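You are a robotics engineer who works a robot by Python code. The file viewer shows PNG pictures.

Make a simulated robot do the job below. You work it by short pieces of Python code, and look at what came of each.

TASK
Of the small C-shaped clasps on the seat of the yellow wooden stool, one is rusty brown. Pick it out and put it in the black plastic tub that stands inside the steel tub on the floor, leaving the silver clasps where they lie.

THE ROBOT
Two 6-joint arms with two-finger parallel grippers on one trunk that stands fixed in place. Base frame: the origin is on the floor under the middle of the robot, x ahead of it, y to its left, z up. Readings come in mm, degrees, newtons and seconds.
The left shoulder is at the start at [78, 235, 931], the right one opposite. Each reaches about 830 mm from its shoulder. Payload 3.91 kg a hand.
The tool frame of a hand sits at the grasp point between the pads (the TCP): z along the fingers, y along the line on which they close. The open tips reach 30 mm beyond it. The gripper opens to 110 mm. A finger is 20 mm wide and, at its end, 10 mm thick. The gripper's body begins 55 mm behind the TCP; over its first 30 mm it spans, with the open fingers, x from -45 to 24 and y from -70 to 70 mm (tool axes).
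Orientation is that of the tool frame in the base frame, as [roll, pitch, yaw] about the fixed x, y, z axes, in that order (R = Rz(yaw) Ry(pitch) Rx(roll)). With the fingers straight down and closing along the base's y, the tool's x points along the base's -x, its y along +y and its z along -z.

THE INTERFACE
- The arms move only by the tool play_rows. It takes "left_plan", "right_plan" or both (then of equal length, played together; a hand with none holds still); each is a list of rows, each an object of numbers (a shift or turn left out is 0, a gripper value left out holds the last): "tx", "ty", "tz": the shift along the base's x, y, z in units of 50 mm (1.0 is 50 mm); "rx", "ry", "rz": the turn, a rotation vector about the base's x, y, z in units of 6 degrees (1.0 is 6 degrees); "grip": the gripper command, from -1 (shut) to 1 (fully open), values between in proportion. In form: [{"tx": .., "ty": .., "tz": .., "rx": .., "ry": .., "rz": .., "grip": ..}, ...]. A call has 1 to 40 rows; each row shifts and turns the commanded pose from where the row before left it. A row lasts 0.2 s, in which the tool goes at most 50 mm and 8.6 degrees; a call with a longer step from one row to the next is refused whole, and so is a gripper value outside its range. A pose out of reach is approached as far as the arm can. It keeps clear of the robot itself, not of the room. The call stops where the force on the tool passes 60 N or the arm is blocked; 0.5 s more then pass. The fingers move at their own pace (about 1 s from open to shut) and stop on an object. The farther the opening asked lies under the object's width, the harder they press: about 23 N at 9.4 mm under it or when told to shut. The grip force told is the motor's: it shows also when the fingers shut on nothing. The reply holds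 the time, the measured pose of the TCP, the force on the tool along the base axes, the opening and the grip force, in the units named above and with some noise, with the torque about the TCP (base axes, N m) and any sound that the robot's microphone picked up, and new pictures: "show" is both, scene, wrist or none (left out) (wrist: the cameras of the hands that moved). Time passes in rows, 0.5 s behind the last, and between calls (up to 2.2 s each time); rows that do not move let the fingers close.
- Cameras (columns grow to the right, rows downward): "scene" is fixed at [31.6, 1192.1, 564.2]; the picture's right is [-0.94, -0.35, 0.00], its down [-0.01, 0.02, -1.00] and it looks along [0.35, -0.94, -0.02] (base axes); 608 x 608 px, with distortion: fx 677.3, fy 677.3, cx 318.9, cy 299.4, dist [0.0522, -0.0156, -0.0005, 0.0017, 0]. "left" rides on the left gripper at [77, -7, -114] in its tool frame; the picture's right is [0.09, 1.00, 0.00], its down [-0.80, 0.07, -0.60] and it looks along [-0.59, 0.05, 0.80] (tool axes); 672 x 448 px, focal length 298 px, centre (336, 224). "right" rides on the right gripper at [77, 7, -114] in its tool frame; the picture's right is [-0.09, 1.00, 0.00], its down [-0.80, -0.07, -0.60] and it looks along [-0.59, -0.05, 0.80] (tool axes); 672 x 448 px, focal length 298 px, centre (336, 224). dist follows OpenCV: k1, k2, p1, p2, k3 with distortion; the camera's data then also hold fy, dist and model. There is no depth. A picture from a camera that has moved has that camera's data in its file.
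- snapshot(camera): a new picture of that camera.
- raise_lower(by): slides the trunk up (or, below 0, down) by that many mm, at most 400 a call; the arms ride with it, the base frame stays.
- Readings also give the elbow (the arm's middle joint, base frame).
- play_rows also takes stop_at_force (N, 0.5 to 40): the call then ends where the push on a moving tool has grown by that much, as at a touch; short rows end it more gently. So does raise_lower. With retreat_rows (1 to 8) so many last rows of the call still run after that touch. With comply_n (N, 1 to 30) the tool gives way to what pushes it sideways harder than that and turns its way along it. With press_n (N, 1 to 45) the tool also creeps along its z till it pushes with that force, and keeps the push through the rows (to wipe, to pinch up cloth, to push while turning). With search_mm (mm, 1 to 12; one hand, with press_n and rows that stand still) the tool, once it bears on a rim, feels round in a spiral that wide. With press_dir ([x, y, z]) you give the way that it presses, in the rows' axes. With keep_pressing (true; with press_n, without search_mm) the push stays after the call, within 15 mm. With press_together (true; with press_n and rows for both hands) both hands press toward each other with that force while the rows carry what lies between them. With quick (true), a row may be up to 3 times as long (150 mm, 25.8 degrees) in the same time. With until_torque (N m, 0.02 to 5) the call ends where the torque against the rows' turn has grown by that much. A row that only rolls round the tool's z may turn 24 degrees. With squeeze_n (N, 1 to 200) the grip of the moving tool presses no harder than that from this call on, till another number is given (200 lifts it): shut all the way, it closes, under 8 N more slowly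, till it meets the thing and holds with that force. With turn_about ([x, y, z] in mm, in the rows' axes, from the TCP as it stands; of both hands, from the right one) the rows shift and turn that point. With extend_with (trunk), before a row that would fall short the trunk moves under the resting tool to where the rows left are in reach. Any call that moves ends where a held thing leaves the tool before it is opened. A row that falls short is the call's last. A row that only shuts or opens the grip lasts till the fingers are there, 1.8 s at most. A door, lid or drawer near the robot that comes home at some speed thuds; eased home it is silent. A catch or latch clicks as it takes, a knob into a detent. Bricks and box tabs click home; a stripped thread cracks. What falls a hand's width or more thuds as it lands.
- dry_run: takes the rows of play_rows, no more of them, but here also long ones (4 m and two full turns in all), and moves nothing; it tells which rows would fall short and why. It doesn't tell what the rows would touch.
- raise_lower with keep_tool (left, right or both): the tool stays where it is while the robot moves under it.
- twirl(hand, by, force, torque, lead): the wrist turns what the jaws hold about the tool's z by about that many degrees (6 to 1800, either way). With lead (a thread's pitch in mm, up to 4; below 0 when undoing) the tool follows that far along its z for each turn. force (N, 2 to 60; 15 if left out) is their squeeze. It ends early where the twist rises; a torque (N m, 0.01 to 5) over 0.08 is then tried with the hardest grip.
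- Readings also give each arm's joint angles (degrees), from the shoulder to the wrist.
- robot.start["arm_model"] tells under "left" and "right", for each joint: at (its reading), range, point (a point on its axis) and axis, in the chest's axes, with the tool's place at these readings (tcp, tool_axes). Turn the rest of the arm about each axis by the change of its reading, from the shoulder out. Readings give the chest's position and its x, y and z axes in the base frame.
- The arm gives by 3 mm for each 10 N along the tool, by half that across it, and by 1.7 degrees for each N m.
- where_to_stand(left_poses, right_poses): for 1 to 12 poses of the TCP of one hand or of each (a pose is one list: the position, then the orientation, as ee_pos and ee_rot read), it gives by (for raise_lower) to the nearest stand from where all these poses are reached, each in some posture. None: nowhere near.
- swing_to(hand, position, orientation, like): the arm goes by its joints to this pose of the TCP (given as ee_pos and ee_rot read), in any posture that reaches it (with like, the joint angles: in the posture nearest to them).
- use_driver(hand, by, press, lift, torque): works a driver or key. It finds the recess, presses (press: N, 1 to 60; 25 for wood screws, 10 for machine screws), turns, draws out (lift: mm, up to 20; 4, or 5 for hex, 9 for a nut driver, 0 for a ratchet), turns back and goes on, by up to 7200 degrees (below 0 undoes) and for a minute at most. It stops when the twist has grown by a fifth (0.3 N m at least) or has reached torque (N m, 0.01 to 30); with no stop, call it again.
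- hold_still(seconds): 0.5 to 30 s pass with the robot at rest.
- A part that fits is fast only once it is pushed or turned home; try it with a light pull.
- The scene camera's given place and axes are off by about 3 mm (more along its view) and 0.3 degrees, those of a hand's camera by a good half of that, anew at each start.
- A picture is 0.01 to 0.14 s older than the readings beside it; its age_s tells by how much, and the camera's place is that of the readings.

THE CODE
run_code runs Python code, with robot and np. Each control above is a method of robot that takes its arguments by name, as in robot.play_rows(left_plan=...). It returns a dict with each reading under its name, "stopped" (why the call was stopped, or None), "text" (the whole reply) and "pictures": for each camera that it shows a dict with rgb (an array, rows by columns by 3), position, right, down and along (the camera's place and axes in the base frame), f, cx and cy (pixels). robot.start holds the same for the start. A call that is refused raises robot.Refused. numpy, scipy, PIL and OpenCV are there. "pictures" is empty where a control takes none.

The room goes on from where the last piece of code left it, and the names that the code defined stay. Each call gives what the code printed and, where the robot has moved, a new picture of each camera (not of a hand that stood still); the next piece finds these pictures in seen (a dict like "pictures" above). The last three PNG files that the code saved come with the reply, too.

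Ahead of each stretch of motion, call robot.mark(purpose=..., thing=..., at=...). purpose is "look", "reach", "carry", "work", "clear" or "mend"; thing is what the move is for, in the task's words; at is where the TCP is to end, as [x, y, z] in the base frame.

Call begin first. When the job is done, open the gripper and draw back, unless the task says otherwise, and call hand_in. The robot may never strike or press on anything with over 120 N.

Request:
begin()

```text
The code runs in /workdir/runs/start0.
time: 0.0
left_ee_pos: [286.5, 373.0, 709.6]
left_ee_rot: [-179.9, 0.0, -180.0]
left_wrist_force: [0.6, -0.1, 0.5]
left_wrist_torque: [0.02, 0.01, 0.0]
left_grip_width: 110.0
left_grip_force: 0.1
left_joint angles: [-6.7, 87.4, 0.0, 142.9, 83.1, -88.1, 51.2]
left_elbow: [83.5, 583.5, 915.6]
right_ee_pos: [598.2, 14.6, 657.8]
right_ee_rot: [-180.0, -0.1, 180.0]
right_wrist_force: [0.2, 0.2, -0.2]
right_wrist_torque: [-0.02, 0.05, -0.01]
right_grip_width: 109.9
right_grip_force: 0.1
right_joint angles: [54.6, -17.3, 0.0, 63.5, -5.3, -115.6, 23.1]
right_elbow: [348.5, -94.2, 739.2]
trunk travel left (down, up): [-426.0, 514.0]
chest position: [3.6, 3.2, 930.9]
chest axes: [[1.0, 0.0, -0.0035], [0.0, 1.0, -0.0024], [0.0035, 0.0024, 1.0]]
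at 0 s; pictures: scene, right, left
```

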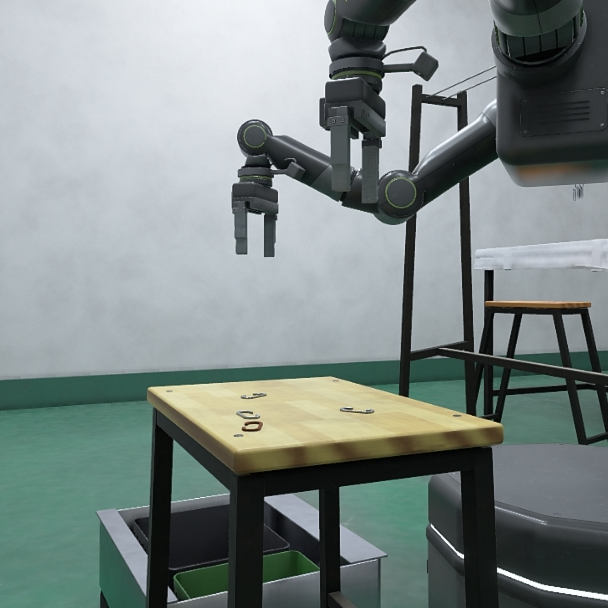

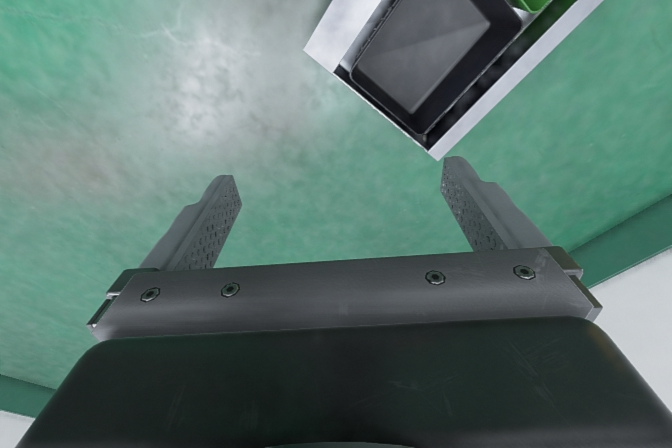

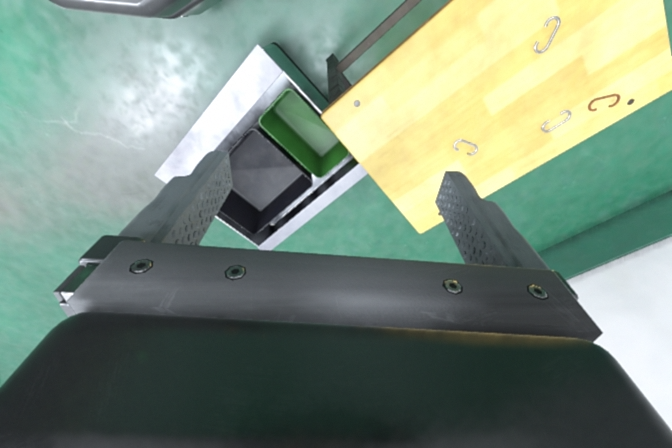

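```python
from PIL import Image
import cv2, json
S=robot.start
print(S.keys())
for k,p in S['pictures'].items():
    print(k,{a:b for a,b in p.items() if a!='rgb'})
print(json.dumps(S['arm_model'],default=str))
P0=S['pictures']
def crop(p,box,s,name):
    im=Image.fromarray(p['rgb']).crop(box)
    im=im.resize((im.width*s,im.height*s),Image.BICUBIC); im.save(name)
crop(P0['scene'],(200,370,400,470),6,'a.png')
crop(P0['left'],(430,0,672,180),5,'b.png')
crop(P0['left'],(140,30,400,260),4,'c.png')
```

```text
dict_keys(['stopped', 'text', 'time', 'left_ee_pos', 'left_ee_rot', 'left_wrist_force', 'left_wrist_torque', 'left_grip_width', 'left_grip_force', 'left_joint angles', 'left_elbow', 'right_ee_pos', 'right_ee_rot', 'right_wrist_force', 'right_wrist_torque', 'right_grip_width', 'right_grip_force', 'right_joint angles', 'right_elbow', 'trunk travel left (down, up)', 'chest position', 'chest axes', 'pictures', 'arm_model'])
scene {'position': array([  31.6, 1192.1,  564.2]), 'right': array([-0.9357, -0.3529,  0.    ]), 'down': array([-0.0075,  0.0199, -0.9998]), 'along': array([ 0.3528, -0.9355, -0.0212]), 'f': 677.3, 'cx': 318.9, 'cy': 299.4, 'fy': 677.3, 'dist': array([ 0.0522, -0.0156, -0.0005,  0.0017,  0.    ]), 'model': 'radial', 'age_s': 0.027}
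right {'position': array([522.9,  20.7, 770.8]), 'right': array([ 0.0896,  0.996 , -0.0016]), 'down': array([ 0.8015, -0.0712,  0.5938]), 'along': array([ 0.5913, -0.0545, -0.8046]), 'f': 298.4, 'cx': 336.0, 'cy': 224.0, 'age_s': 0.032}
left {'position': array([209.4, 367.1, 825.5]), 'right': array([-8.93e-02,  9.96e-01,  1.00e-04]), 'down': array([0.8014, 0.0718, 0.5939]), 'along': array([ 0.5915,  0.0531, -0.8045]), 'f': 298.4, 'cx': 336.0, 'cy': 224.0, 'age_s': 0.038}
{"left": {"at": [-6.7, 87.35, 0.0, 142.9, 83.13, -88.1, 51.2], "range": [[-66.0, 170.0], [-23.0, 147.0], [0.0, 0.0], [2.0, 144.0], [-164.0, 164.0], [-115.0, 115.0], [-172.0, 172.0]], "point": [[76.8, 162.7, 0.8], [74.8, 232.7, 1.1], [71.2, 337.5, -3.3], [82.8, 582.8, -15.7], [156.3, 523.0, -21.0], [279.9, 369.4, -27.4], [280.2, 369.6, -82.4]], "axis": [[0.0009, -0.9683, -0.2498], [0.9936, 0.0291, -0.1095], [0.0, 0.0, 0.0], [-0.1081, -0.0454, -0.9931], [-0.6264, 0.7788, 0.0326], [-0.7793, -0.6266, -0.007], [-0.0058, -0.0039, 1.0]], "slides": [false, false, false, false, false, false, false], "tcp": [281.0, 370.2, -217.4], "tool_axes": [[-1.0, 0.0001, -0.0058], [0.0, 1.0, 0.0039], [0.0058, 0.0039, -1.0]]}, "right": {"at": [54.58, -17.28, 0.0, 63.47, -5.29, -115.61, 23.08], "range": [[-66.0, 170.0], [-23.0, 147.0], [0.0, 0.0], [2.0, 144.0], [-164.0, 164.0], [-115.0, 115.0], [-172.0, 172.0]], "point": [[76.8, -167.3, 0.0], [90.9, -235.5, 7.0], [164.0, -194.8, -56.5], [346.1, -96.0, -188.8], [430.1, -58.2, -166.0], [593.2, 11.1, -79.5], [593.5, 11.3, -134.5]], "axis": [[-0.0008, -0.9695, 0.245], [-0.5768, -0.1997, -0.7921], [0.0, 0.0, 0.0], [0.4273, -0.9002, -0.0843], [0.8271, 0.3516, 0.4386], [0.3918, -0.92, -0.0014], [0.006, 0.0041, -1.0]], "slides": [false, false, false, false, false, false, false], "tcp":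 [594.4, 11.9, -269.5], "tool_axes": [[-1.0, 0.0003, -0.006], [0.0002, 1.0, 0.0041], [0.006, 0.0041, -1.0]]}}
at 0 s; pictures: a.png, b.png, c.png
```

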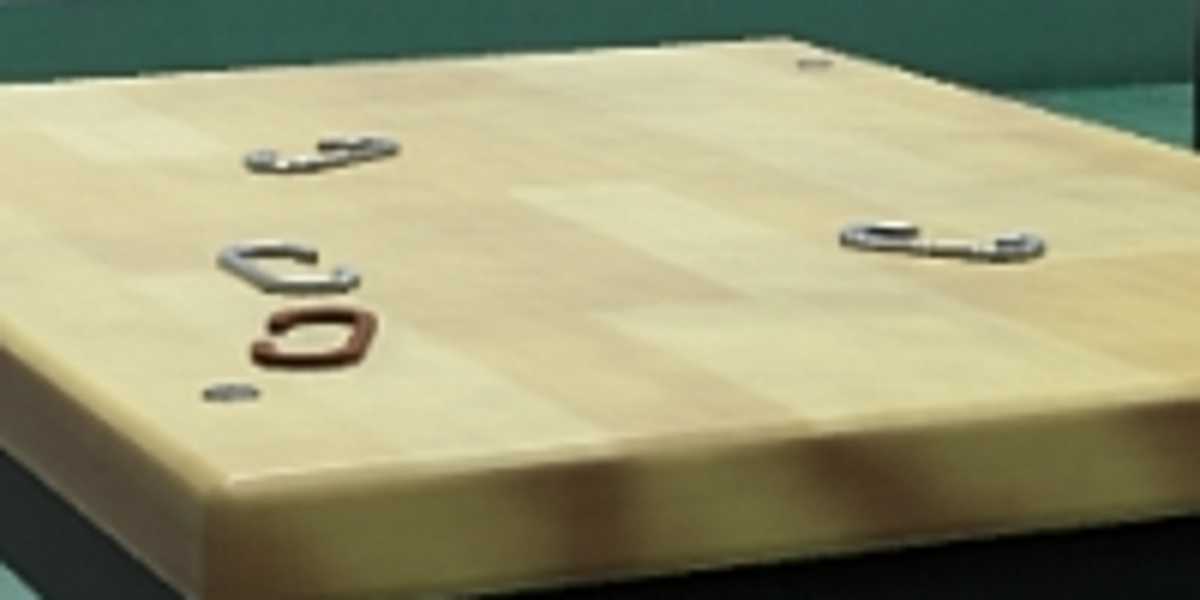

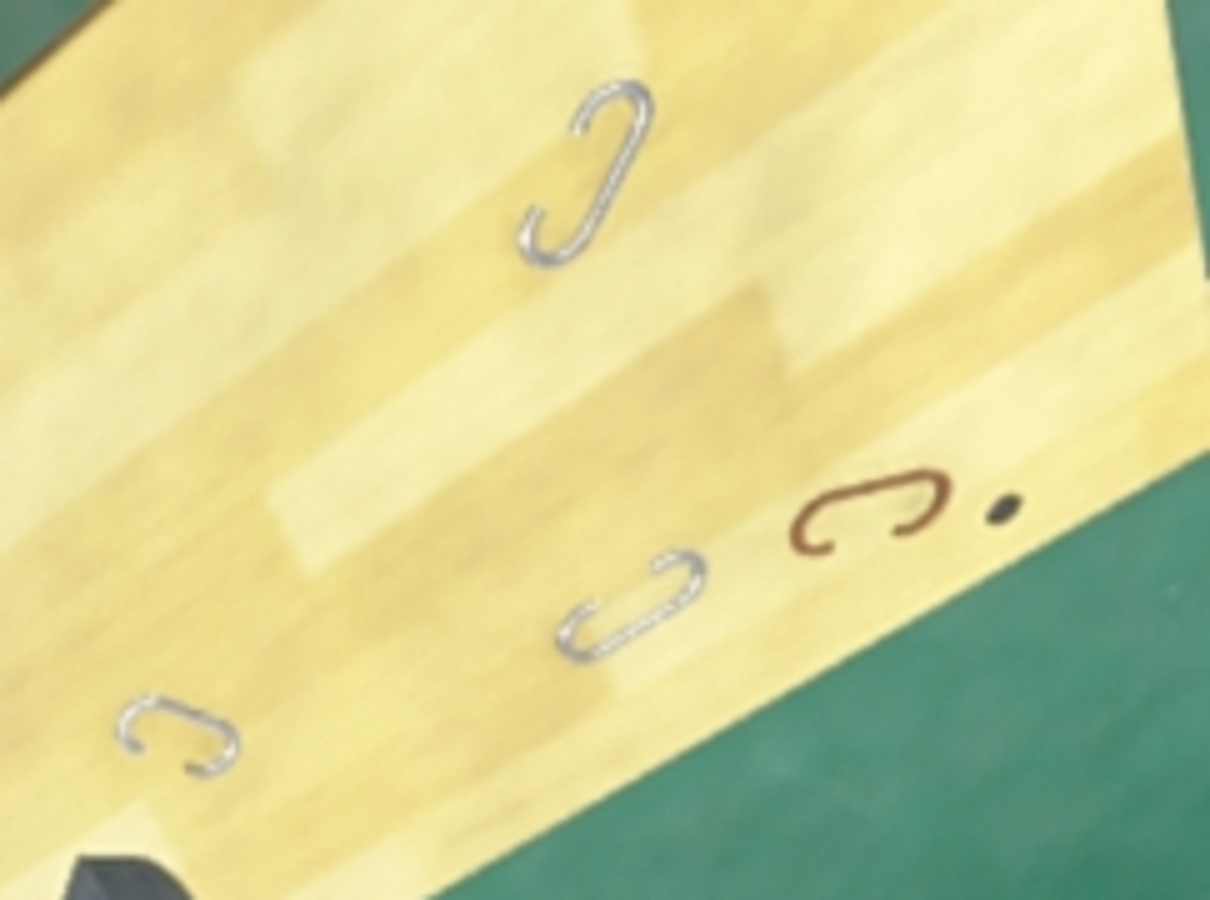

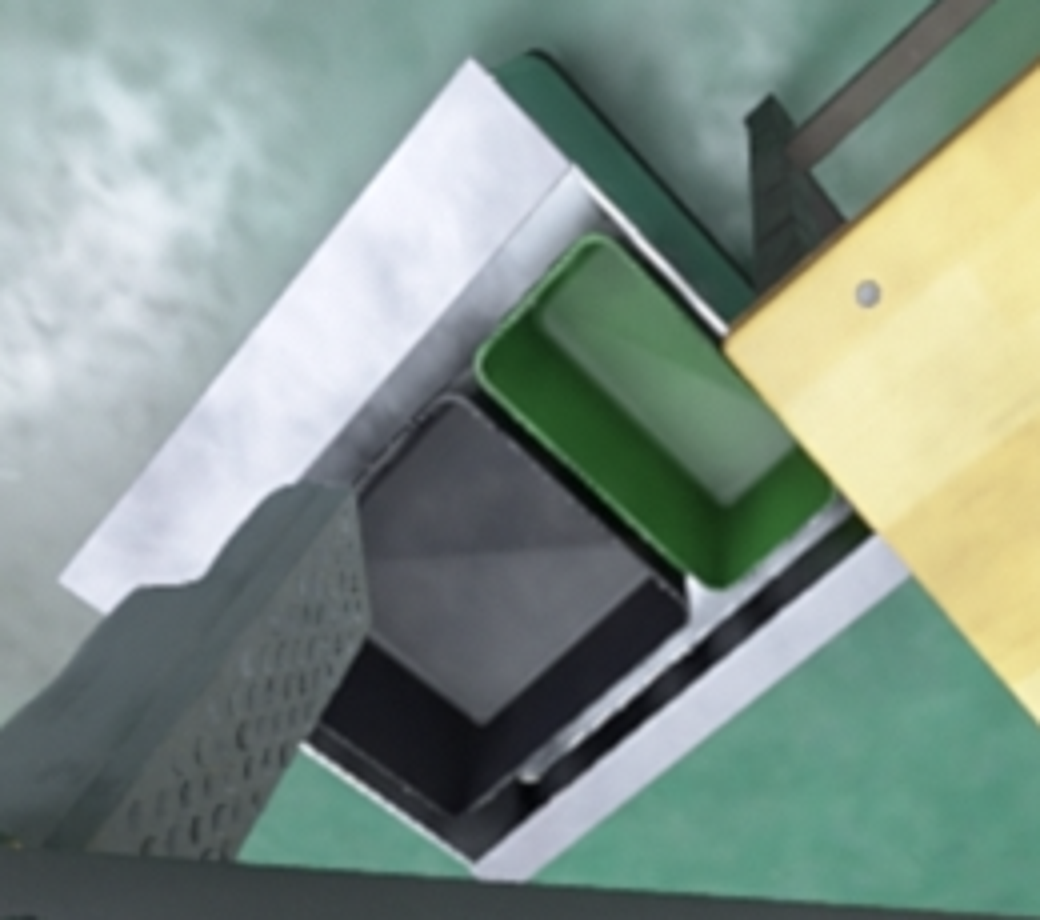

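```python
def ray(p,u,v):
    if 'dist' in p and p['dist'] is not None:
        K=np.array([[p['f'],0,p['cx']],[0,p.get('fy',p['f']),p['cy']],[0,0,1]])
        x,y=cv2.undistortPoints(np.array([[[u,v]]],float),K,np.array(p['dist'],float))[0,0]
    else:
        x,y=(u-p['cx'])/p['f'],(v-p['cy'])/p['f']
    d=np.array(p['right'])*x+np.array(p['down'])*y+np.array(p['along'])
    return np.array(p['position'],float),d/np.linalg.norm(d)
def tri(*rs):
    A=np.zeros((3,3));b=np.zeros(3)
    for o,d in rs:
        M=np.eye(3)-np.outer(d,d);A+=M;b+=M@o
    X=np.linalg.solve(A,b)
    return X,[round(float(np.linalg.norm(np.cross(X-o,d))),1) for o,d in rs]
def onz(p,u,v,z):
    o,d=ray(p,u,v);return o+d*(z-o[2])/d[2]
def proj(p,X):
    d=np.array(X,float)-p['position'];x=d@p['right']/(d@p['along']);y=d@p['down']/(d@p['along'])
    if 'dist' in p:
        k1,k2,p1,p2,k3=p['dist'];r=x*x+y*y;c=1+k1*r+k2*r*r
        x,y=x*c+2*p1*x*y+p2*(r+2*x*x),y*c+p1*(r+2*y*y)+2*p2*x*y
    return np.array([p['cx']+p['f']*x,p['cy']+p['f']*y])
np.set_printoptions(precision=1,suppress=True)
sc,L,Rr=P0['scene'],P0['left'],P0['right']
a=lambda x,y:(200+x/6,370+y/6)
b=lambda x,y:(430+x/5,y/5)
c=lambda x,y:(140+x/4,30+y/4)
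for n,s,l in [('screw',a(231,393),b(1003,509)),('screw2',a(815,64),c(868,294)),('brown',a(315,337),b(870,510)),('s1',a(290,268),b(632,606)),('s2',a(322,155),b(178,735)),('s3',a(942,240),b(585,175)),('corner',a(785,38),c(725,345))]:
    print(n,*tri(ray(sc,*s),ray(L,*l)))
crop(Rr,(290,0,620,180),4,'a.png')
crop(sc,(80,470,400,608),4,'b.png')
```

```text
screw [272.3 729.1 448.9] [0.1, 0.1]
screw2 [305.9 401.8 445.5] [1.3, 1.3]
brown [275.7 697.2 449.3] [0.3, 0.3]
s1 [302.4 652.1 449. ] [0.1, 0.1]
s2 [346.2 551.6 447.6] [0.3, 0.3]
s3 [217.5 595.  448.5] [1.6, 1.6]
corner [326.5 359.5 444.3] [2.4, 2.4]
at 0 s; pictures: a.png, b.png
```

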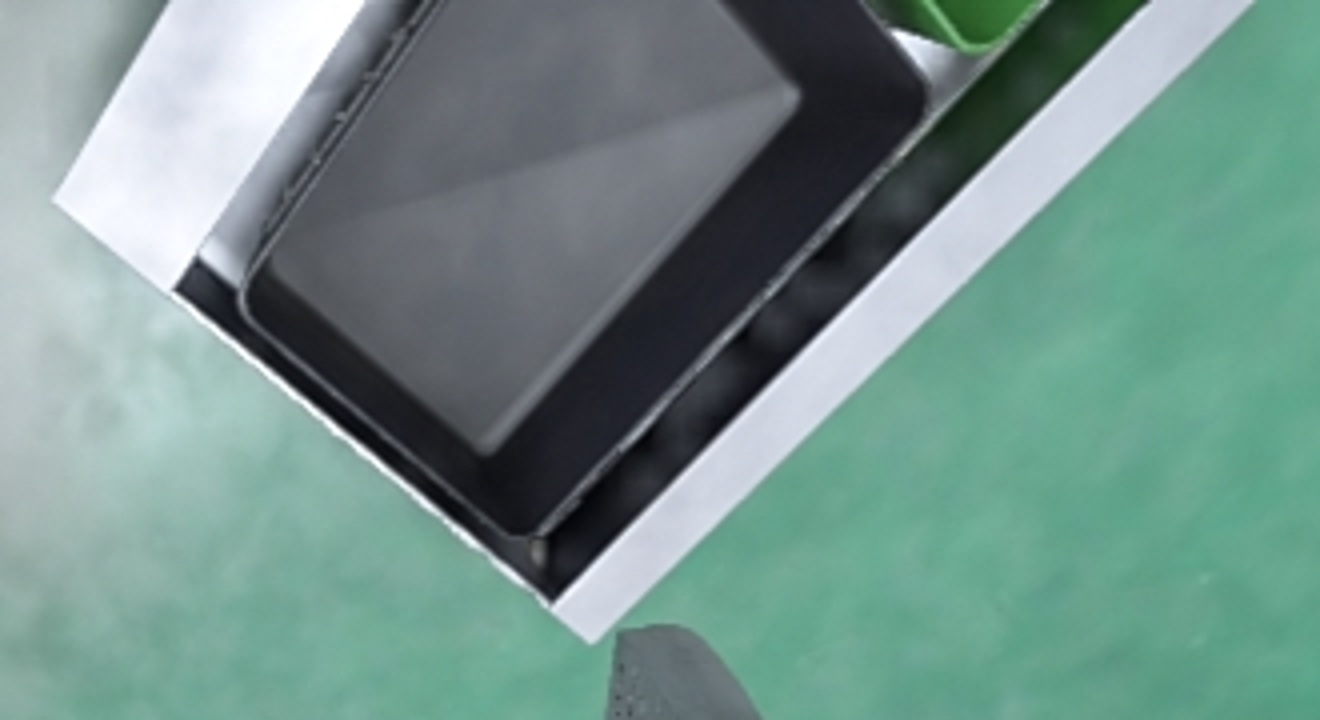

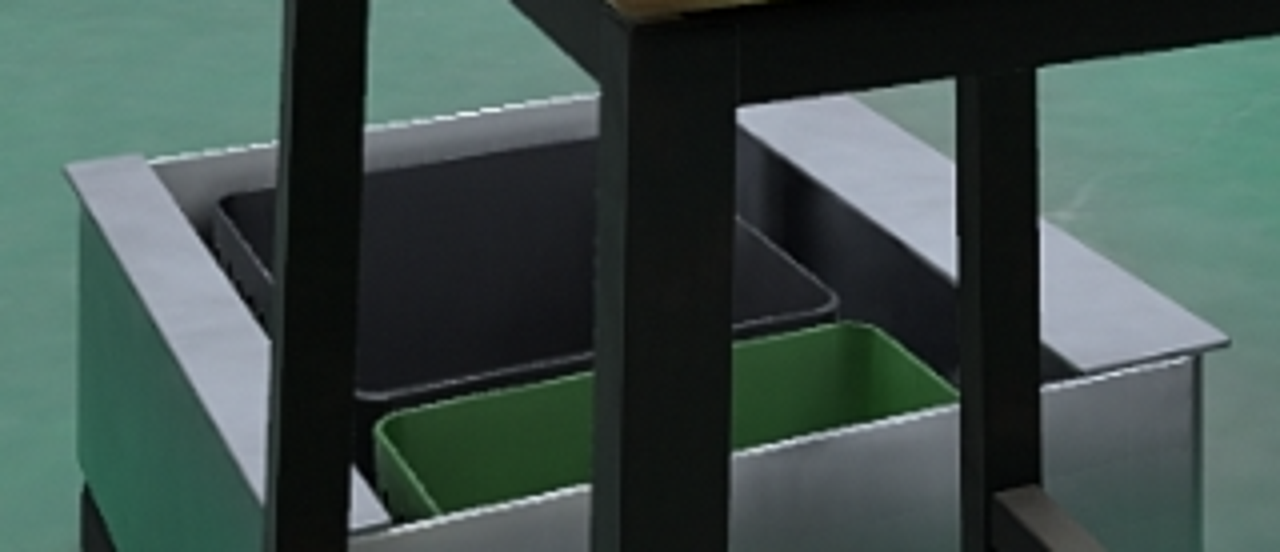

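```python
r=lambda x,y:(290+x/4,y/4)
s=lambda x,y:(80+x/4,470+y/4)
print('steel corner far', *tri(ray(sc,*s(65,166)),ray(Rr,*r(592,643))))
print('steel corner right', *tri(ray(L,*c(59,580)),ray(Rr,*r(53,201))))
print('steel corner near', *tri(ray(L,*c(470,58)),ray(sc,*s(1230,342))))
print('black far', *tri(ray(sc,*s(220,200)),ray(Rr,*r(522,536)),ray(L,*c(455,818))))
print('black left', *tri(ray(sc,*s(362,396)),ray(Rr,*r(930,100)),ray(L,*c(690,610))))
print('black near', *tri(ray(sc,*s(836,305)),ray(L,*c(452,397))))
print('floor far', *tri(ray(Rr,*r(485,457)),ray(L,*c(483,725))))
print('floor left', *tri(ray(Rr,*r(802,95)),ray(L,*c(655,575))))
print('green', *tri(ray(sc,*s(380,420)),ray(Rr,*r(975,50)),ray(L,*c(718,588))))
print(onz(Rr,*r(242,300),185))
for n,pts in [('brown',[(830,548),(810,551),(797,535),(805,512),(830,494),(880,483),(925,473),(944,483),(940,507),(920,525),(897,531)]),('s1',[(595,607),(562,640),(580,658),(690,598),(703,570),(680,553),(655,568)])]:
    print(n);
    for q in pts: print(onz(L,*b(*q),449.5))
print('scene')
for q in [(272,328),(285,315),(345,312),(372,320),(355,355),(320,362),(275,362),(256,352),(270,343)]: print(onz(sc,*a(*q),449.5))
print('seat',[onz(sc,*q,447) for q in [(148,388),(237,451),(502,424),(331,376)]])
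```

```text
steel corner far [816.9 216.4 166.5] [0.5, 0.5]
steel corner right [583.1 -43.1 169.4] [0.3, 0.3]
steel corner near [286.8 224.4 166. ] [2.0, 2.0]
black far [763.4 178.8 146.9] [1.3, 2.7, 3.1]
black left [582.7 340.6 147.7] [2.5, 1.4, 1.1]
black near [457.2 198.6 146.8] [0.4, 0.4]
floor far [748.7 178.6  51.2] [1.7, 1.7]
floor left [582.5 310.4  93.8] [4.6, 4.6]
green [565.8 356.1 147.1] [2.2, 1.8, 1.4]
[626.9  36.4 185. ]
brown
[284.6 692.6 449.5]
[285.7 688.1 449.5]
[282.4 682.7 449.5]
[277.2 681.5 449.5]
[272.7 685.  449.5]
[269.3 695.4 449.5]
[266.2 704.6 449.5]
[267.9 710.5 449.5]
[273.2 713.1 449.5]
[277.5 711.  449.5]
[279.4 706.3 449.5]
s1
[303.4 642.7 449.5]
[312.1 638.6 449.5]
[316.1 645.5 449.5]
[299.2 665.1 449.5]
[292.4 664.6 449.5]
[289.  656.7 449.5]
[293.  652.6 449.5]
scene
[284.  694.1 449.5]
[286.3 685.6 449.5]
[279.4 680.9 449.5]
[273.5 684.5 449.5]
[265.8 705.8 449.5]
[268.3 711.4 449.5]
[273.8 713.4 449.5]
[279.  708.7 449.5]
[279.8 703.  449.5]
seat [array([485.6, 539.6, 447. ]), array([254.1, 766.1, 447. ]), array([ 89.1, 602.5, 447. ]), array([324.4, 371.6, 447. ])]
at 0 s; pictures: none, as the robot has not moved
```

```python
from scipy.spatial.transform import Rotation as Rot
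from scipy.optimize import least_squares
M=S['arm_model']['left']
def fk(q,chest):
    R=np.eye(3);t=np.zeros(3);pts=[]
    for i in range(7):
        p=np.array(M['point'][i]);ax=np.array(M['axis'][i])
        pts.append(R@p+t)
        Ri=Rot.from_rotvec(ax*np.radians(q[i]-M['at'][i])).as_matrix()
        t=R@(p-Ri@p)+t;R=R@Ri
    C=np.array(S['chest axes']).T
    return C@(R@np.array(M['tcp'])+t)+chest, C@R@np.array(M['tool_axes']).T,[C@p+chest for p in pts]
R0=Rot.from_euler('xyz',[180,0,180],degrees=True)
def ik(P,turn,q0,dz=0):
    ch=np.array(S['chest position'])+[0,0,dz]
    Rt=(Rot.from_euler('z',turn,degrees=True)*R0).as_matrix()
    def f(q):
        p,R,_=fk(q,ch);return np.r_[p-P,200*Rot.from_matrix(R@Rt.T).as_rotvec(),q[2]]
    o=least_squares(f,q0);return o.x,o.cost,fk(o.x,ch)[2][3]
for turn in (-71.6,108.4):
    q=np.array(M['at']);print('turn',turn)
    st=np.array(S['left_ee_pos'])
    for u in np.linspace(0,1,6):
        P=st+(np.array([276,697,550])-st)*u
        q,cst,e=ik(P,turn*u,q);print(P,q,round(cst,2),e)
    for P,dz in [([276,697,477],0),([276,697,540],0),([430,450,540],0),([595,205,480],0),([595,205,420],0),([595,205,90],-330)]:
        q,cst,e=ik(np.array(P),turn,q,dz);print(P,q,round(cst,2),e)
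print(robot.dry_run(left_plan=[dict(tx=-0.21,ty=6.48,tz=-3.2,rz=-71.6/6),dict(tz=-1.46),dict(tz=1.3),dict(tx=6.38,ty=-9.84,tz=-.5),dict(tz=-2)])['text'])
print(robot.where_to_stand(left_poses=[[595,205,90,180,0,108.4]])['text'])
```

```text
turn -71.6
[286.5 373.  709.6] [ -5.5  84.8  -0.  142.4  82.6 -90.8  50.7] 0.0 [ 87.5 584.8 898.1]
[284.4 437.8 677.7] [-29.4 107.   -0.  131.6  83.2 -58.5  26.2] 43.58 [  97.4  573.  1024.1]
[282.3 502.6 645.8] [-38.6 107.1  -0.  118.9  86.9 -50.7  -2.7] 105.27 [  95.7  573.6 1021.9]
[280.2 567.4 613.8] [-47.2 107.1   0.  106.   96.5 -41.2 -35. ] 10.12 [  93.8  574.1 1020. ]
[278.1 632.2 581.9] [ -75.8  126.8    0.    89.4  159.2  -20.6 -102.2] 0.0 [ 198.4  542.7 1036.8]
[276. 697. 550.] [ -99.1  137.4   -0.    68.1  209.2  -32.7 -155.8] 0.0 [249.  527.4 974.6]
[276, 697, 477] [-119.   148.9    0.    54.2  233.9  -39.  -164.8] 0.0 [270.5 504.8 885.1]
[276, 697, 540] [-102.1  139.2   -0.    66.5  213.9  -33.5 -158.4] 0.0 [255.1 524.1 962.8]
[430, 450, 540] [ -82.1  168.6    0.    91.3  398.9   15.3 -315.4] 0.0 [ 378.4  373.7 1005.8]
[595, 205, 480] [ -94.4  204.1   -0.    48.2  382.5   37.2 -259.8] 0.0 [405.6 185.3 889.8]
[595, 205, 420] [-109.6  204.5    0.    26.   375.7   43.3 -253.4] 0.0 [381.9 203.5 807.9]
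[595, 205, 90] [-109.6  204.5    0.    26.   375.7   43.3 -253.4] 0.0 [381.9 203.5 477.9]
turn 108.4
[286.5 373.  709.6] [ -5.5  84.8  -0.  142.4  82.6 -90.8  50.7] 0.0 [ 87.5 584.8 898.1]
[284.4 437.8 677.7] [-29.4 107.   -0.  131.6  83.2 -58.5  62.2] 43.32 [  97.4  573.  1024.1]
[282.3 502.6 645.8] [-38.6 107.1  -0.  118.9  86.9 -50.7  69.3] 104.49 [  95.7  573.6 1021.9]
[280.2 567.4 613.8] [-47.2 107.1  -0.  106.   96.5 -41.2  73. ] 9.82 [  93.8  574.1 1020. ]
[278.1 632.2 581.9] [-75.8 126.8   0.   89.4 159.3 -20.6  41.8] 0.0 [ 198.6  542.6 1036.8]
[276. 697. 550.] [-99.1 137.4  -0.   68.1 209.2 -32.7  24.2] 0.0 [249.  527.4 974.6]
[276, 697, 477] [-119.   148.9   -0.    54.2  233.9  -39.    15.3] 0.0 [270.6 504.8 885.1]
[276, 697, 540] [-102.1  139.2   -0.    66.5  213.9  -33.5   21.6] 0.0 [255.2 524.1 962.8]
[430, 450, 540] [-82.1 168.6  -0.   91.3 218.9 -15.3  44.7] 0.0 [ 378.4  373.5 1005.7]
[595, 205, 480] [-94.4 204.1   0.   48.1 202.5 -37.3 100.2] 0.0 [405.6 185.3 889.6]
[595, 205, 420] [-109.7  204.5   -0.    25.9  195.7  -43.4  106.6] 0.0 [381.8 203.6 807.6]
[595, 205, 90] [-109.7  204.5   -0.    25.9  195.7  -43.4  106.6] 0.0 [381.8 203.6 477.6]
left hand would fall short: row 1, 2, 3 (row 1: the arm can't take that pose from this posture; short by 336.0 mm and 67.0 degrees; another posture of the arm reaches the last pose; with extend_with the robot looks for a place from which the rows are in reach)
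by: -400.0
at 0 s; pictures: scene
```

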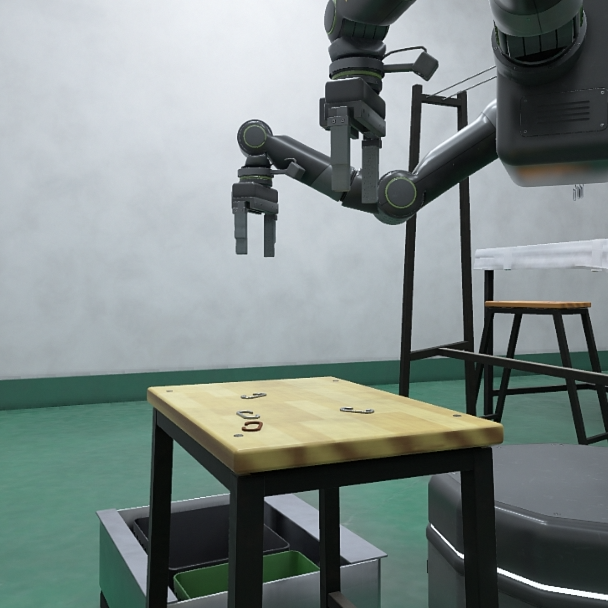

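```python
st=np.array(S['left_ee_pos'])
def bez(ps,u):
    ps=[np.array(p,float) for p in ps]
    while len(ps)>1: ps=[(1-u)*a_+u*b_ for a_,b_ in zip(ps[:-1],ps[1:])]
    return ps[0]
for ctrl in ([380,480,600],[300,450,570]):
  turn=-71.6
  q=np.array(M['at']);print('ctrl',ctrl)
  for i,u in enumerate(np.linspace(0,1,21)):
    P=bez([st,ctrl,[276,697,545]],u)
    q,cst,e=ik(P,turn*u,q)
    if i%2==0: print(P,q,round(cst,2),e)
  for P,dz in [([276,697,477],0),([276,697,540],0),([350,570,540],0),([430,450,540],0),([510,330,520],0),([595,205,480],0),([595,205,420],0),([595,205,90],-330),([595,205,90],-400)]:
    q,cst,e=ik(np.array(P),turn,q,dz);print(P,q,round(cst,2),e)
```

```text
ctrl [380, 480, 600]
[286.5 373.  709.6] [ -5.5  84.8  -0.  142.4  82.6 -90.8  50.7] 0.0 [ 87.5 584.8 898.1]
[303.2 395.5 688.2] [ -7.4  80.9   0.  136.3  78.6 -91.5  36.6] 0.0 [ 80.2 581.9 874.7]
[316.  420.2 667.9] [ -9.3  78.8   0.  130.3  75.8 -90.1  22.8] 0.0 [ 72.9 579.6 862.3]
[324.8 447.1 648.8] [-11.3  77.8   0.  124.3  74.  -87.5   9.2] 0.0 [ 65.9 578.2 856.7]
[329.7 476.2 630.7] [-13.3  77.5   0.  118.3  73.3 -84.3  -4.3] 0.0 [ 59.4 577.6 855.3]
[330.6 507.5 613.6] [-15.3  77.5   0.  112.1  73.4 -80.7 -17.8] 0.0 [ 53.3 577.4 856.3]
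[327.6 541.  597.7] [-17.2  77.6   0.  105.6  74.2 -77.  -31.6] 0.0 [ 47.8 577.4 858. ]
[320.6 576.7 582.9] [-18.9  77.7  -0.   98.8  75.8 -73.7 -46. ] 0.0 [ 42.9 577.2 859.1]
[309.7 614.6 569.2] [-20.   77.4  -0.   91.2  77.8 -70.9 -61.2] 0.0 [ 38.9 576.6 858.2]
[294.8 654.7 556.5] [-20.3  76.6  -0.   82.7  80.2 -68.9 -77.3] 0.0 [ 36.6 575.4 854.1]
[276. 697. 545.] [-19.3  75.3  -0.   72.7  82.5 -68.  -94.7] 0.0 [ 37.3 573.5 846. ]
[276, 697, 477] [ -11.6   64.1   -0.    63.    71.9  -68.5 -100.6] 0.0 [ 51.1 550.5 779. ]
[276, 697, 540] [-18.7  74.3   0.   72.1  81.5 -68.2 -95.1] 0.0 [ 37.7 572.1 840.3]
[350, 570, 540] [ -8.6  63.8   0.   91.9  63.7 -82.5 -72. ] 0.0 [ 63.6 550.2 776.5]
[430, 450, 540] [   7.8   42.6   -0.    97.4   43.6 -102.9  -64.5] 0.0 [144.5 471.5 679.1]
[510, 330, 520] [  21.    19.9   -0.    88.7   20.7 -109.2  -66.6] 0.0 [230.3 347.2 632.4]
[595, 205, 480] [ 35.5   3.5  -0.   61.9   5.5 -96.3 -64.7] 0.0 [306.3 238.  657.9]
[595, 205, 420] [ 36.3   3.    0.   48.6   5.1 -83.8 -65.4] 0.0 [310.2 234.  661. ]
[595, 205, 90] [ 36.3   3.    0.   48.6   5.1 -83.8 -65.4] 0.0 [310.2 234.  331. ]
[595, 205, 90] [ 35.6   3.6   0.   63.7   5.6 -98.2 -64.6] 0.0 [307.  238.6 258.4]
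ctrl [300, 450, 570]
[286.5 373.  709.6] [ -5.5  84.8  -0.  142.4  82.6 -90.8  50.7] 0.0 [ 87.5 584.8 898.1]
[288.8 390.1 682.8] [-11.   83.    0.  138.8  77.5 -88.   38.5] 0.0 [ 72.4 583.6 887.2]
[290.4 410.6 658.3] [-15.9  82.2  -0.  134.6  74.1 -84.1  26.1] 0.0 [ 58.8 582.7 883.8]
[291.2 434.5 636.2] [-20.1  82.    0.  129.8  72.1 -79.6  13.6] 0.0 [ 47.7 582.  884.8]
[291.3 461.8 616.3] [-23.5  82.1  -0.  124.3  71.5 -75.    0.7] 0.0 [ 39.1 581.6 887.5]
[290.6 492.5 598.6] [-26.1  82.2  -0.  118.3  72.2 -70.8 -12.8] 0.0 [ 32.8 581.1 889.6]
[289.2 526.6 583.3] [-27.7  81.9   0.  111.5  73.9 -67.5 -27.2] 0.0 [ 28.1 580.5 889.3]
[287.  564.1 570.3] [-28.1  81.1  -0.  103.8  76.2 -65.4 -42.5] 0.0 [ 24.9 579.5 885.3]
[284.1 605.  559.6] [-27.   79.7   0.   95.1  78.9 -64.7 -58.9] 0.0 [ 24.  578.1 876.8]
[280.4 649.3 551.1] [-24.3  77.7  -0.   85.   81.2 -65.6 -76.2] 0.0 [ 27.  576.2 863.6]
[276. 697. 545.] [-19.3  75.3  -0.   72.7  82.5 -68.  -94.7] 0.0 [ 37.3 573.5 846. ]
[276, 697, 477] [ -11.6   64.1    0.    63.    71.9  -68.5 -100.6] 0.0 [ 51.1 550.5 779. ]
[276, 697, 540] [-18.7  74.3  -0.   72.1  81.5 -68.2 -95.1] 0.0 [ 37.7 572.1 840.3]
[350, 570, 540] [ -8.6  63.8   0.   91.9  63.7 -82.5 -72. ] 0.0 [ 63.6 550.2 776.5]
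[430, 450, 540] [   7.8   42.6    0.    97.4   43.6 -102.9  -64.5] 0.0 [144.5 471.5 679.1]
[510, 330, 520] [  21.    19.9   -0.    88.7   20.7 -109.2  -66.6] 0.0 [230.3 347.2 632.4]
[595, 205, 480] [ 35.5   3.5  -0.   61.9   5.5 -96.3 -64.7] 0.0 [306.3 238.  657.9]
[595, 205, 420] [ 36.3   3.   -0.   48.6   5.1 -83.8 -65.4] 0.0 [310.2 234.  661. ]
[595, 205, 90] [ 36.3   3.   -0.   48.6   5.1 -83.8 -65.4] 0.0 [310.2 234.  331. ]
[595, 205, 90] [ 35.6   3.6  -0.   63.7   5.6 -98.2 -64.6] 0.0 [307.  238.6 258.4]
at 0 s; pictures: none, as the robot has not moved
```

```python
def ease(t): return t*t*(3-2*t)
def rows_path(ps,n,turn=0,g0=None,g1=None):
    us=[0.5*ease(t)+0.5*t for t in np.linspace(0,1,n+1)];rows=[]
    for u0,u1 in zip(us[:-1],us[1:]):
        d=(bez(ps,u1)-bez(ps,u0))/50
        rw=dict(tx=float(d[0]),ty=float(d[1]),tz=float(d[2]),rz=float(turn*(u1-u0)/6))
        if g1 is not None: rw['grip']=float(g0+(g1-g0)*u1)
        rows.append(rw)
    return rows
G=lambda w:w/55-1
rows=rows_path([st,[345,470,590],[276,697,525]],14,-71.6,1,G(38))
d=robot.dry_run(left_plan=rows);print(d['text'])
if 'fall short' not in d['text'] or 'no row' in d['text'].lower():
    robot.mark(purpose='reach',thing='rusty brown clasp',at=[276,697,525])
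    o=robot.play_rows(left_plan=rows);print(o['text'])
```

```text
every row is in reach
time: 3.9
left_ee_pos: [273.4, 697.1, 525.8]
left_ee_rot: [-179.7, -0.1, 108.1]
left_wrist_force: [-0.2, -0.3, -0.1]
left_wrist_torque: [-0.01, -0.01, -0.02]
left_grip_width: 38.2
left_grip_force: 0.1
left_joint angles: [-18.4, 72.8, 0.0, 71.4, 80.1, -67.9, -95.8]
left_elbow: [38.2, 569.9, 832.9]
right_ee_pos: [598.2, 14.9, 658.0]
right_ee_rot: [-179.9, -0.1, 180.0]
right_wrist_force: [0.0, 0.0, -0.6]
right_wrist_torque: [0.01, 0.0, 0.03]
right_grip_width: 109.9
right_grip_force: 0.2
right_joint angles: [54.7, -17.2, 0.0, 63.3, -5.2, -115.6, 23.1]
right_elbow: [348.2, -93.1, 742.4]
left joints allow a turn about the tool's z of: [70.0, -260.0]
trunk travel left (down, up): [-426.0, 514.0]
chest position: [2.7, 2.1, 930.6]
chest axes: [[1.0, 0.0, -0.0032], [0.0, 1.0, -0.0031], [0.0032, 0.0031, 1.0]]
at 4 s; pictures: scene, left
```

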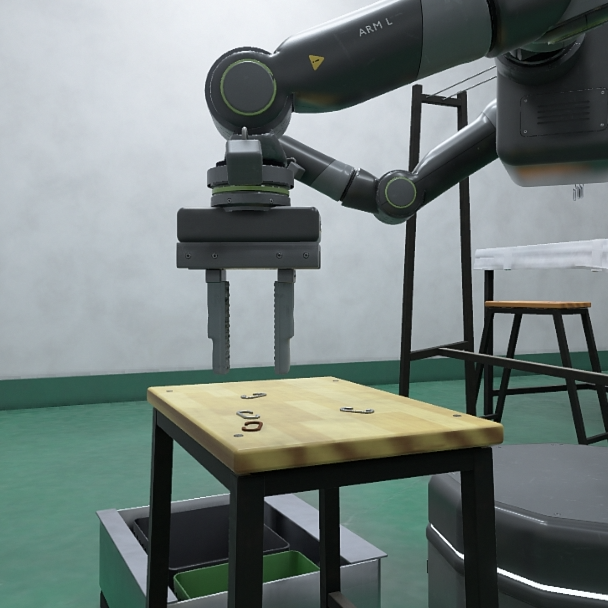

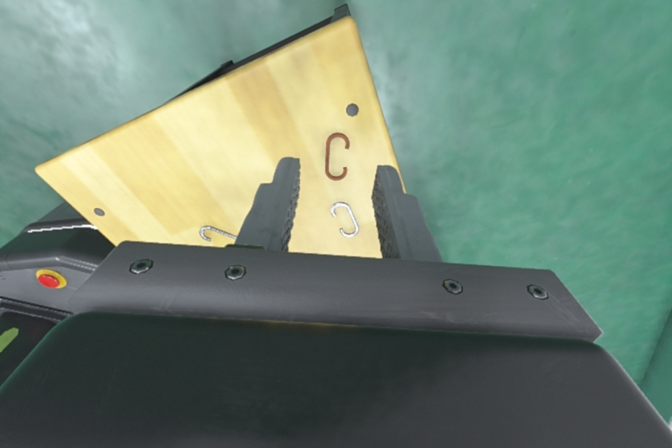

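```python
L1=seen['left'];sc1=seen['scene']
print({k:v for k,v in L1.items() if k!='rgb'})
crop(L1,(270,90,410,250),7,'a.png')
crop(sc1,(190,330,320,450),8,'b.png')
def cen(p,box,fn):
    im=p['rgb'][box[1]:box[3],box[0]:box[2]].astype(float);m=fn(im);ys,xs=np.nonzero(m)
    return np.c_[xs+box[0]+.5,ys+box[1]+.5]
s1=cen(L1,(340,98,364,122),lambda im:im[...,0]<170).mean(0)
s0=cen(L,(624,95,637,108),lambda im:im[...,0]<170).mean(0)
print(s1,s0)
print('screw',*tri(ray(L1,*s1),ray(L,*s0)),*tri(ray(L1,*s1),ray(sc,*a(231,393))),*tri(ray(L1,*s1),ray(L,*s0),ray(sc,*a(231,393))))
px=cen(L1,(318,126,356,188),lambda im:im[...,1]<175)
e1=np.array([np.cos(np.radians(108.4)),np.sin(np.radians(108.4)),0]);e2=np.array([e1[1],-e1[0],0])
for z in (447,449.5,452):
    W=np.array([onz(L1,*p,z) for p in px]);u=W@e1;v=W@e2
    print(z,np.ptp(u),np.ptp(v),(u.max()+u.min())/2*e1+(v.max()+v.min())/2*e2, cv2.minAreaRect(W[:,:2].astype(np.float32)))
```

```text
{'position': array([243.8, 768.3, 641.6]), 'right': array([ 0.9,  0.4, -0. ]), 'down': array([ 0.3, -0.7,  0.6]), 'along': array([ 0.2, -0.5, -0.8]), 'f': 298.4, 'cx': 336.0, 'cy': 224.0, 'age_s': 0.056}
[352.5 110. ] [630.8 102. ]
screw [272.  724.2 454.5] [0.4, 0.4] [274.4 722.9 447.4] [0.9, 0.9] [272.9 725.6 450.1] [2.4, 2.2, 2.2]
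447 35.70138195759739 16.011073580628306 [277.3 688.9   0. ] ((277.2443542480469, 688.86181640625), (15.92798137664795, 35.70259094238281), 18.760730743408203)
449.5 35.242731110249224 15.805381473991247 [276.8 689.9   0. ] ((276.8147277832031, 689.8822021484375), (15.723372459411621, 35.24401092529297), 18.76084327697754)
452 34.784080262900716 15.599689367354188 [276.4 690.9   0. ] ((276.3850402832031, 690.9027709960938), (15.518754005432129, 34.78533172607422), 18.760759353637695)
at 4 s; pictures: a.png, b.png
```

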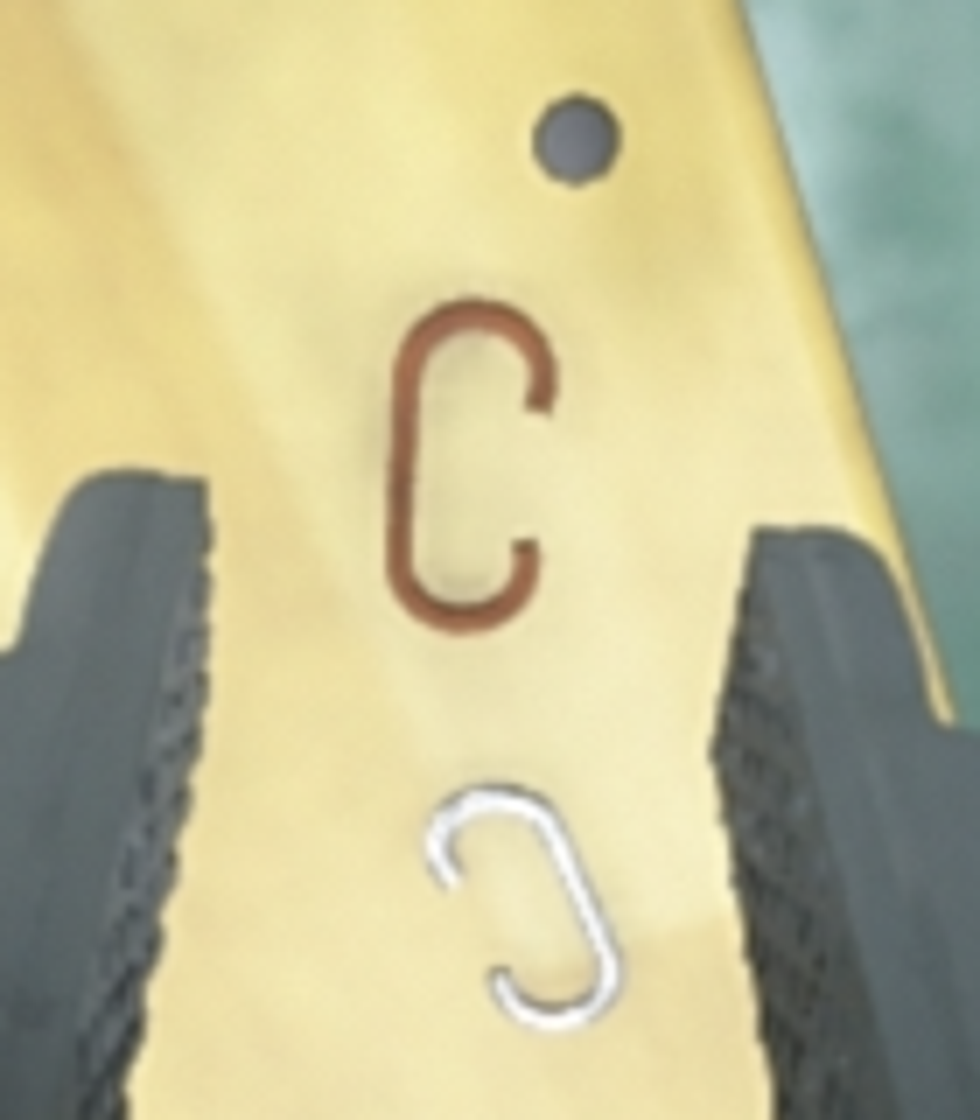

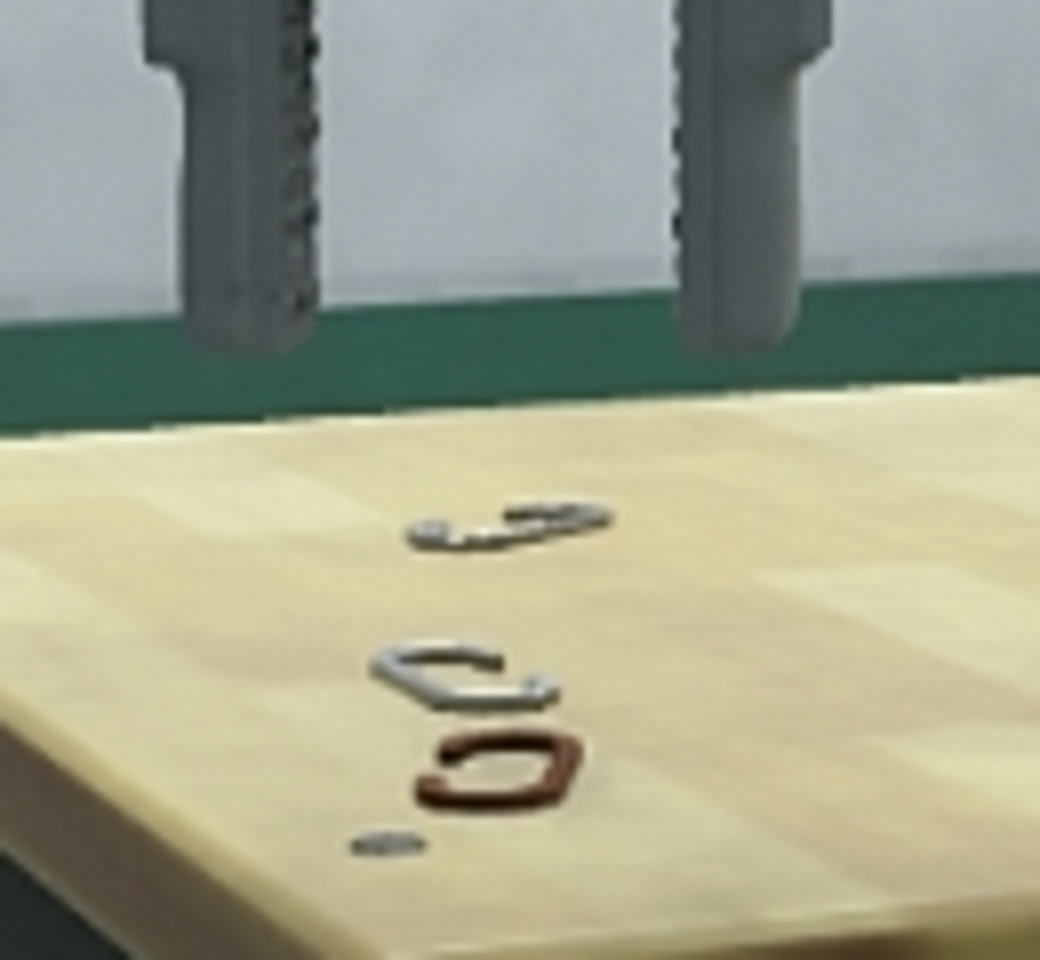

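```python
def toolR(o): return Rot.from_euler('xyz',o['left_ee_rot'],degrees=True).as_matrix()
T=np.array(o['left_ee_pos']);Rm=toolR(o)
print('cam in tool',Rm.T@(L1['position']-T))
for x in (10,-10):
  for y in (-19.1,19.1):
    X=T+Rm@[x,y,30];print(x,y,(proj(L1,X)-[270,90])*7,(proj(sc1,X)-[190,330])*8)
R0m=Rot.from_euler('xyz',S['left_ee_rot'],degrees=True).as_matrix()
print('cam in tool 0',R0m.T@(L['position']-st))
```

```text
cam in tool [  77.1   -6.6 -115.6]
10 -19.1 [217. 484.] [701.6 326.9]
10 19.1 [722.5 527.1] [319.8 326.9]
-10 -19.1 [211.7 715. ] [722.1 302.6]
-10 19.1 [682.  752.4] [353.9 302.7]
cam in tool 0 [  77.1   -6.1 -115.9]
at 4 s; pictures: none, as the robot has not moved
```

```python
robot.mark(purpose='reach',thing='rusty brown clasp',at=[275.8,690.4,480.5])
tg=np.array([275.8,690.4,485.5])
rows=rows_path([T,[tg[0],tg[1],505],tg],5,0.5)
o=robot.play_rows(left_plan=rows,show='both');print(o['text'])
L2=o['pictures']['left'];sc2=o['pictures']['scene']
crop(L2,(270,110,410,250),7,'a.png')
crop(sc2,(190,370,320,460),8,'b.png')
px=cen(L2,(312,135,364,215),lambda im:(im[...,1]<165)&(im[...,0]>im[...,1]+25))
T=np.array(o['left_ee_pos']);Rm=toolR(o)
for z in (449.5,451.5,453):
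    W=np.array([onz(L2,*p,z) for p in px]);print(z,cv2.minAreaRect(W[:,:2].astype(np.float32)))
print('tip',T+Rm@[0,0,30])
```

```text
time: 5.4
left_ee_pos: [276.9, 691.3, 486.4]
left_ee_rot: [179.8, 0.1, 108.7]
left_wrist_force: [-0.6, 0.3, 0.2]
left_wrist_torque: [0.03, 0.02, 0.0]
left_grip_width: 38.2
left_grip_force: 0.0
left_joint angles: [-14.1, 66.0, 0.0, 67.1, 73.4, -68.0, -97.4]
left_elbow: [42.0, 552.3, 791.0]
right_ee_pos: [598.2, 15.0, 658.0]
right_ee_rot: [-179.9, -0.1, 180.0]
right_wrist_force: [0.3, 0.4, 0.6]
right_wrist_torque: [0.04, 0.01, 0.02]
right_grip_width: 109.9
right_grip_force: 0.0
right_joint angles: [54.6, -17.3, 0.0, 63.4, -5.2, -115.6, 23.1]
right_elbow: [348.2, -93.1, 742.4]
left joints allow a turn about the tool's z of: [70.0, -270.0]
trunk travel left (down, up): [-426.0, 514.0]
chest position: [2.8, 2.1, 930.6]
chest axes: [[1.0, 0.0, -0.0033], [0.0, 1.0, -0.0031], [0.0033, 0.0031, 1.0]]
449.5 ((278.6047058105469, 690.2706298828125), (15.031099319458008, 34.35248947143555), 20.268451690673828)
451.5 ((278.1883239746094, 691.22314453125), (14.833711624145508, 33.90135955810547), 20.268510818481445)
453 ((277.8760681152344, 691.9375), (14.685681343078613, 33.56303405761719), 20.26858139038086)
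tip [277.  691.3 456.4]
at 5 s; pictures: scene, left, a.png, b.png
```

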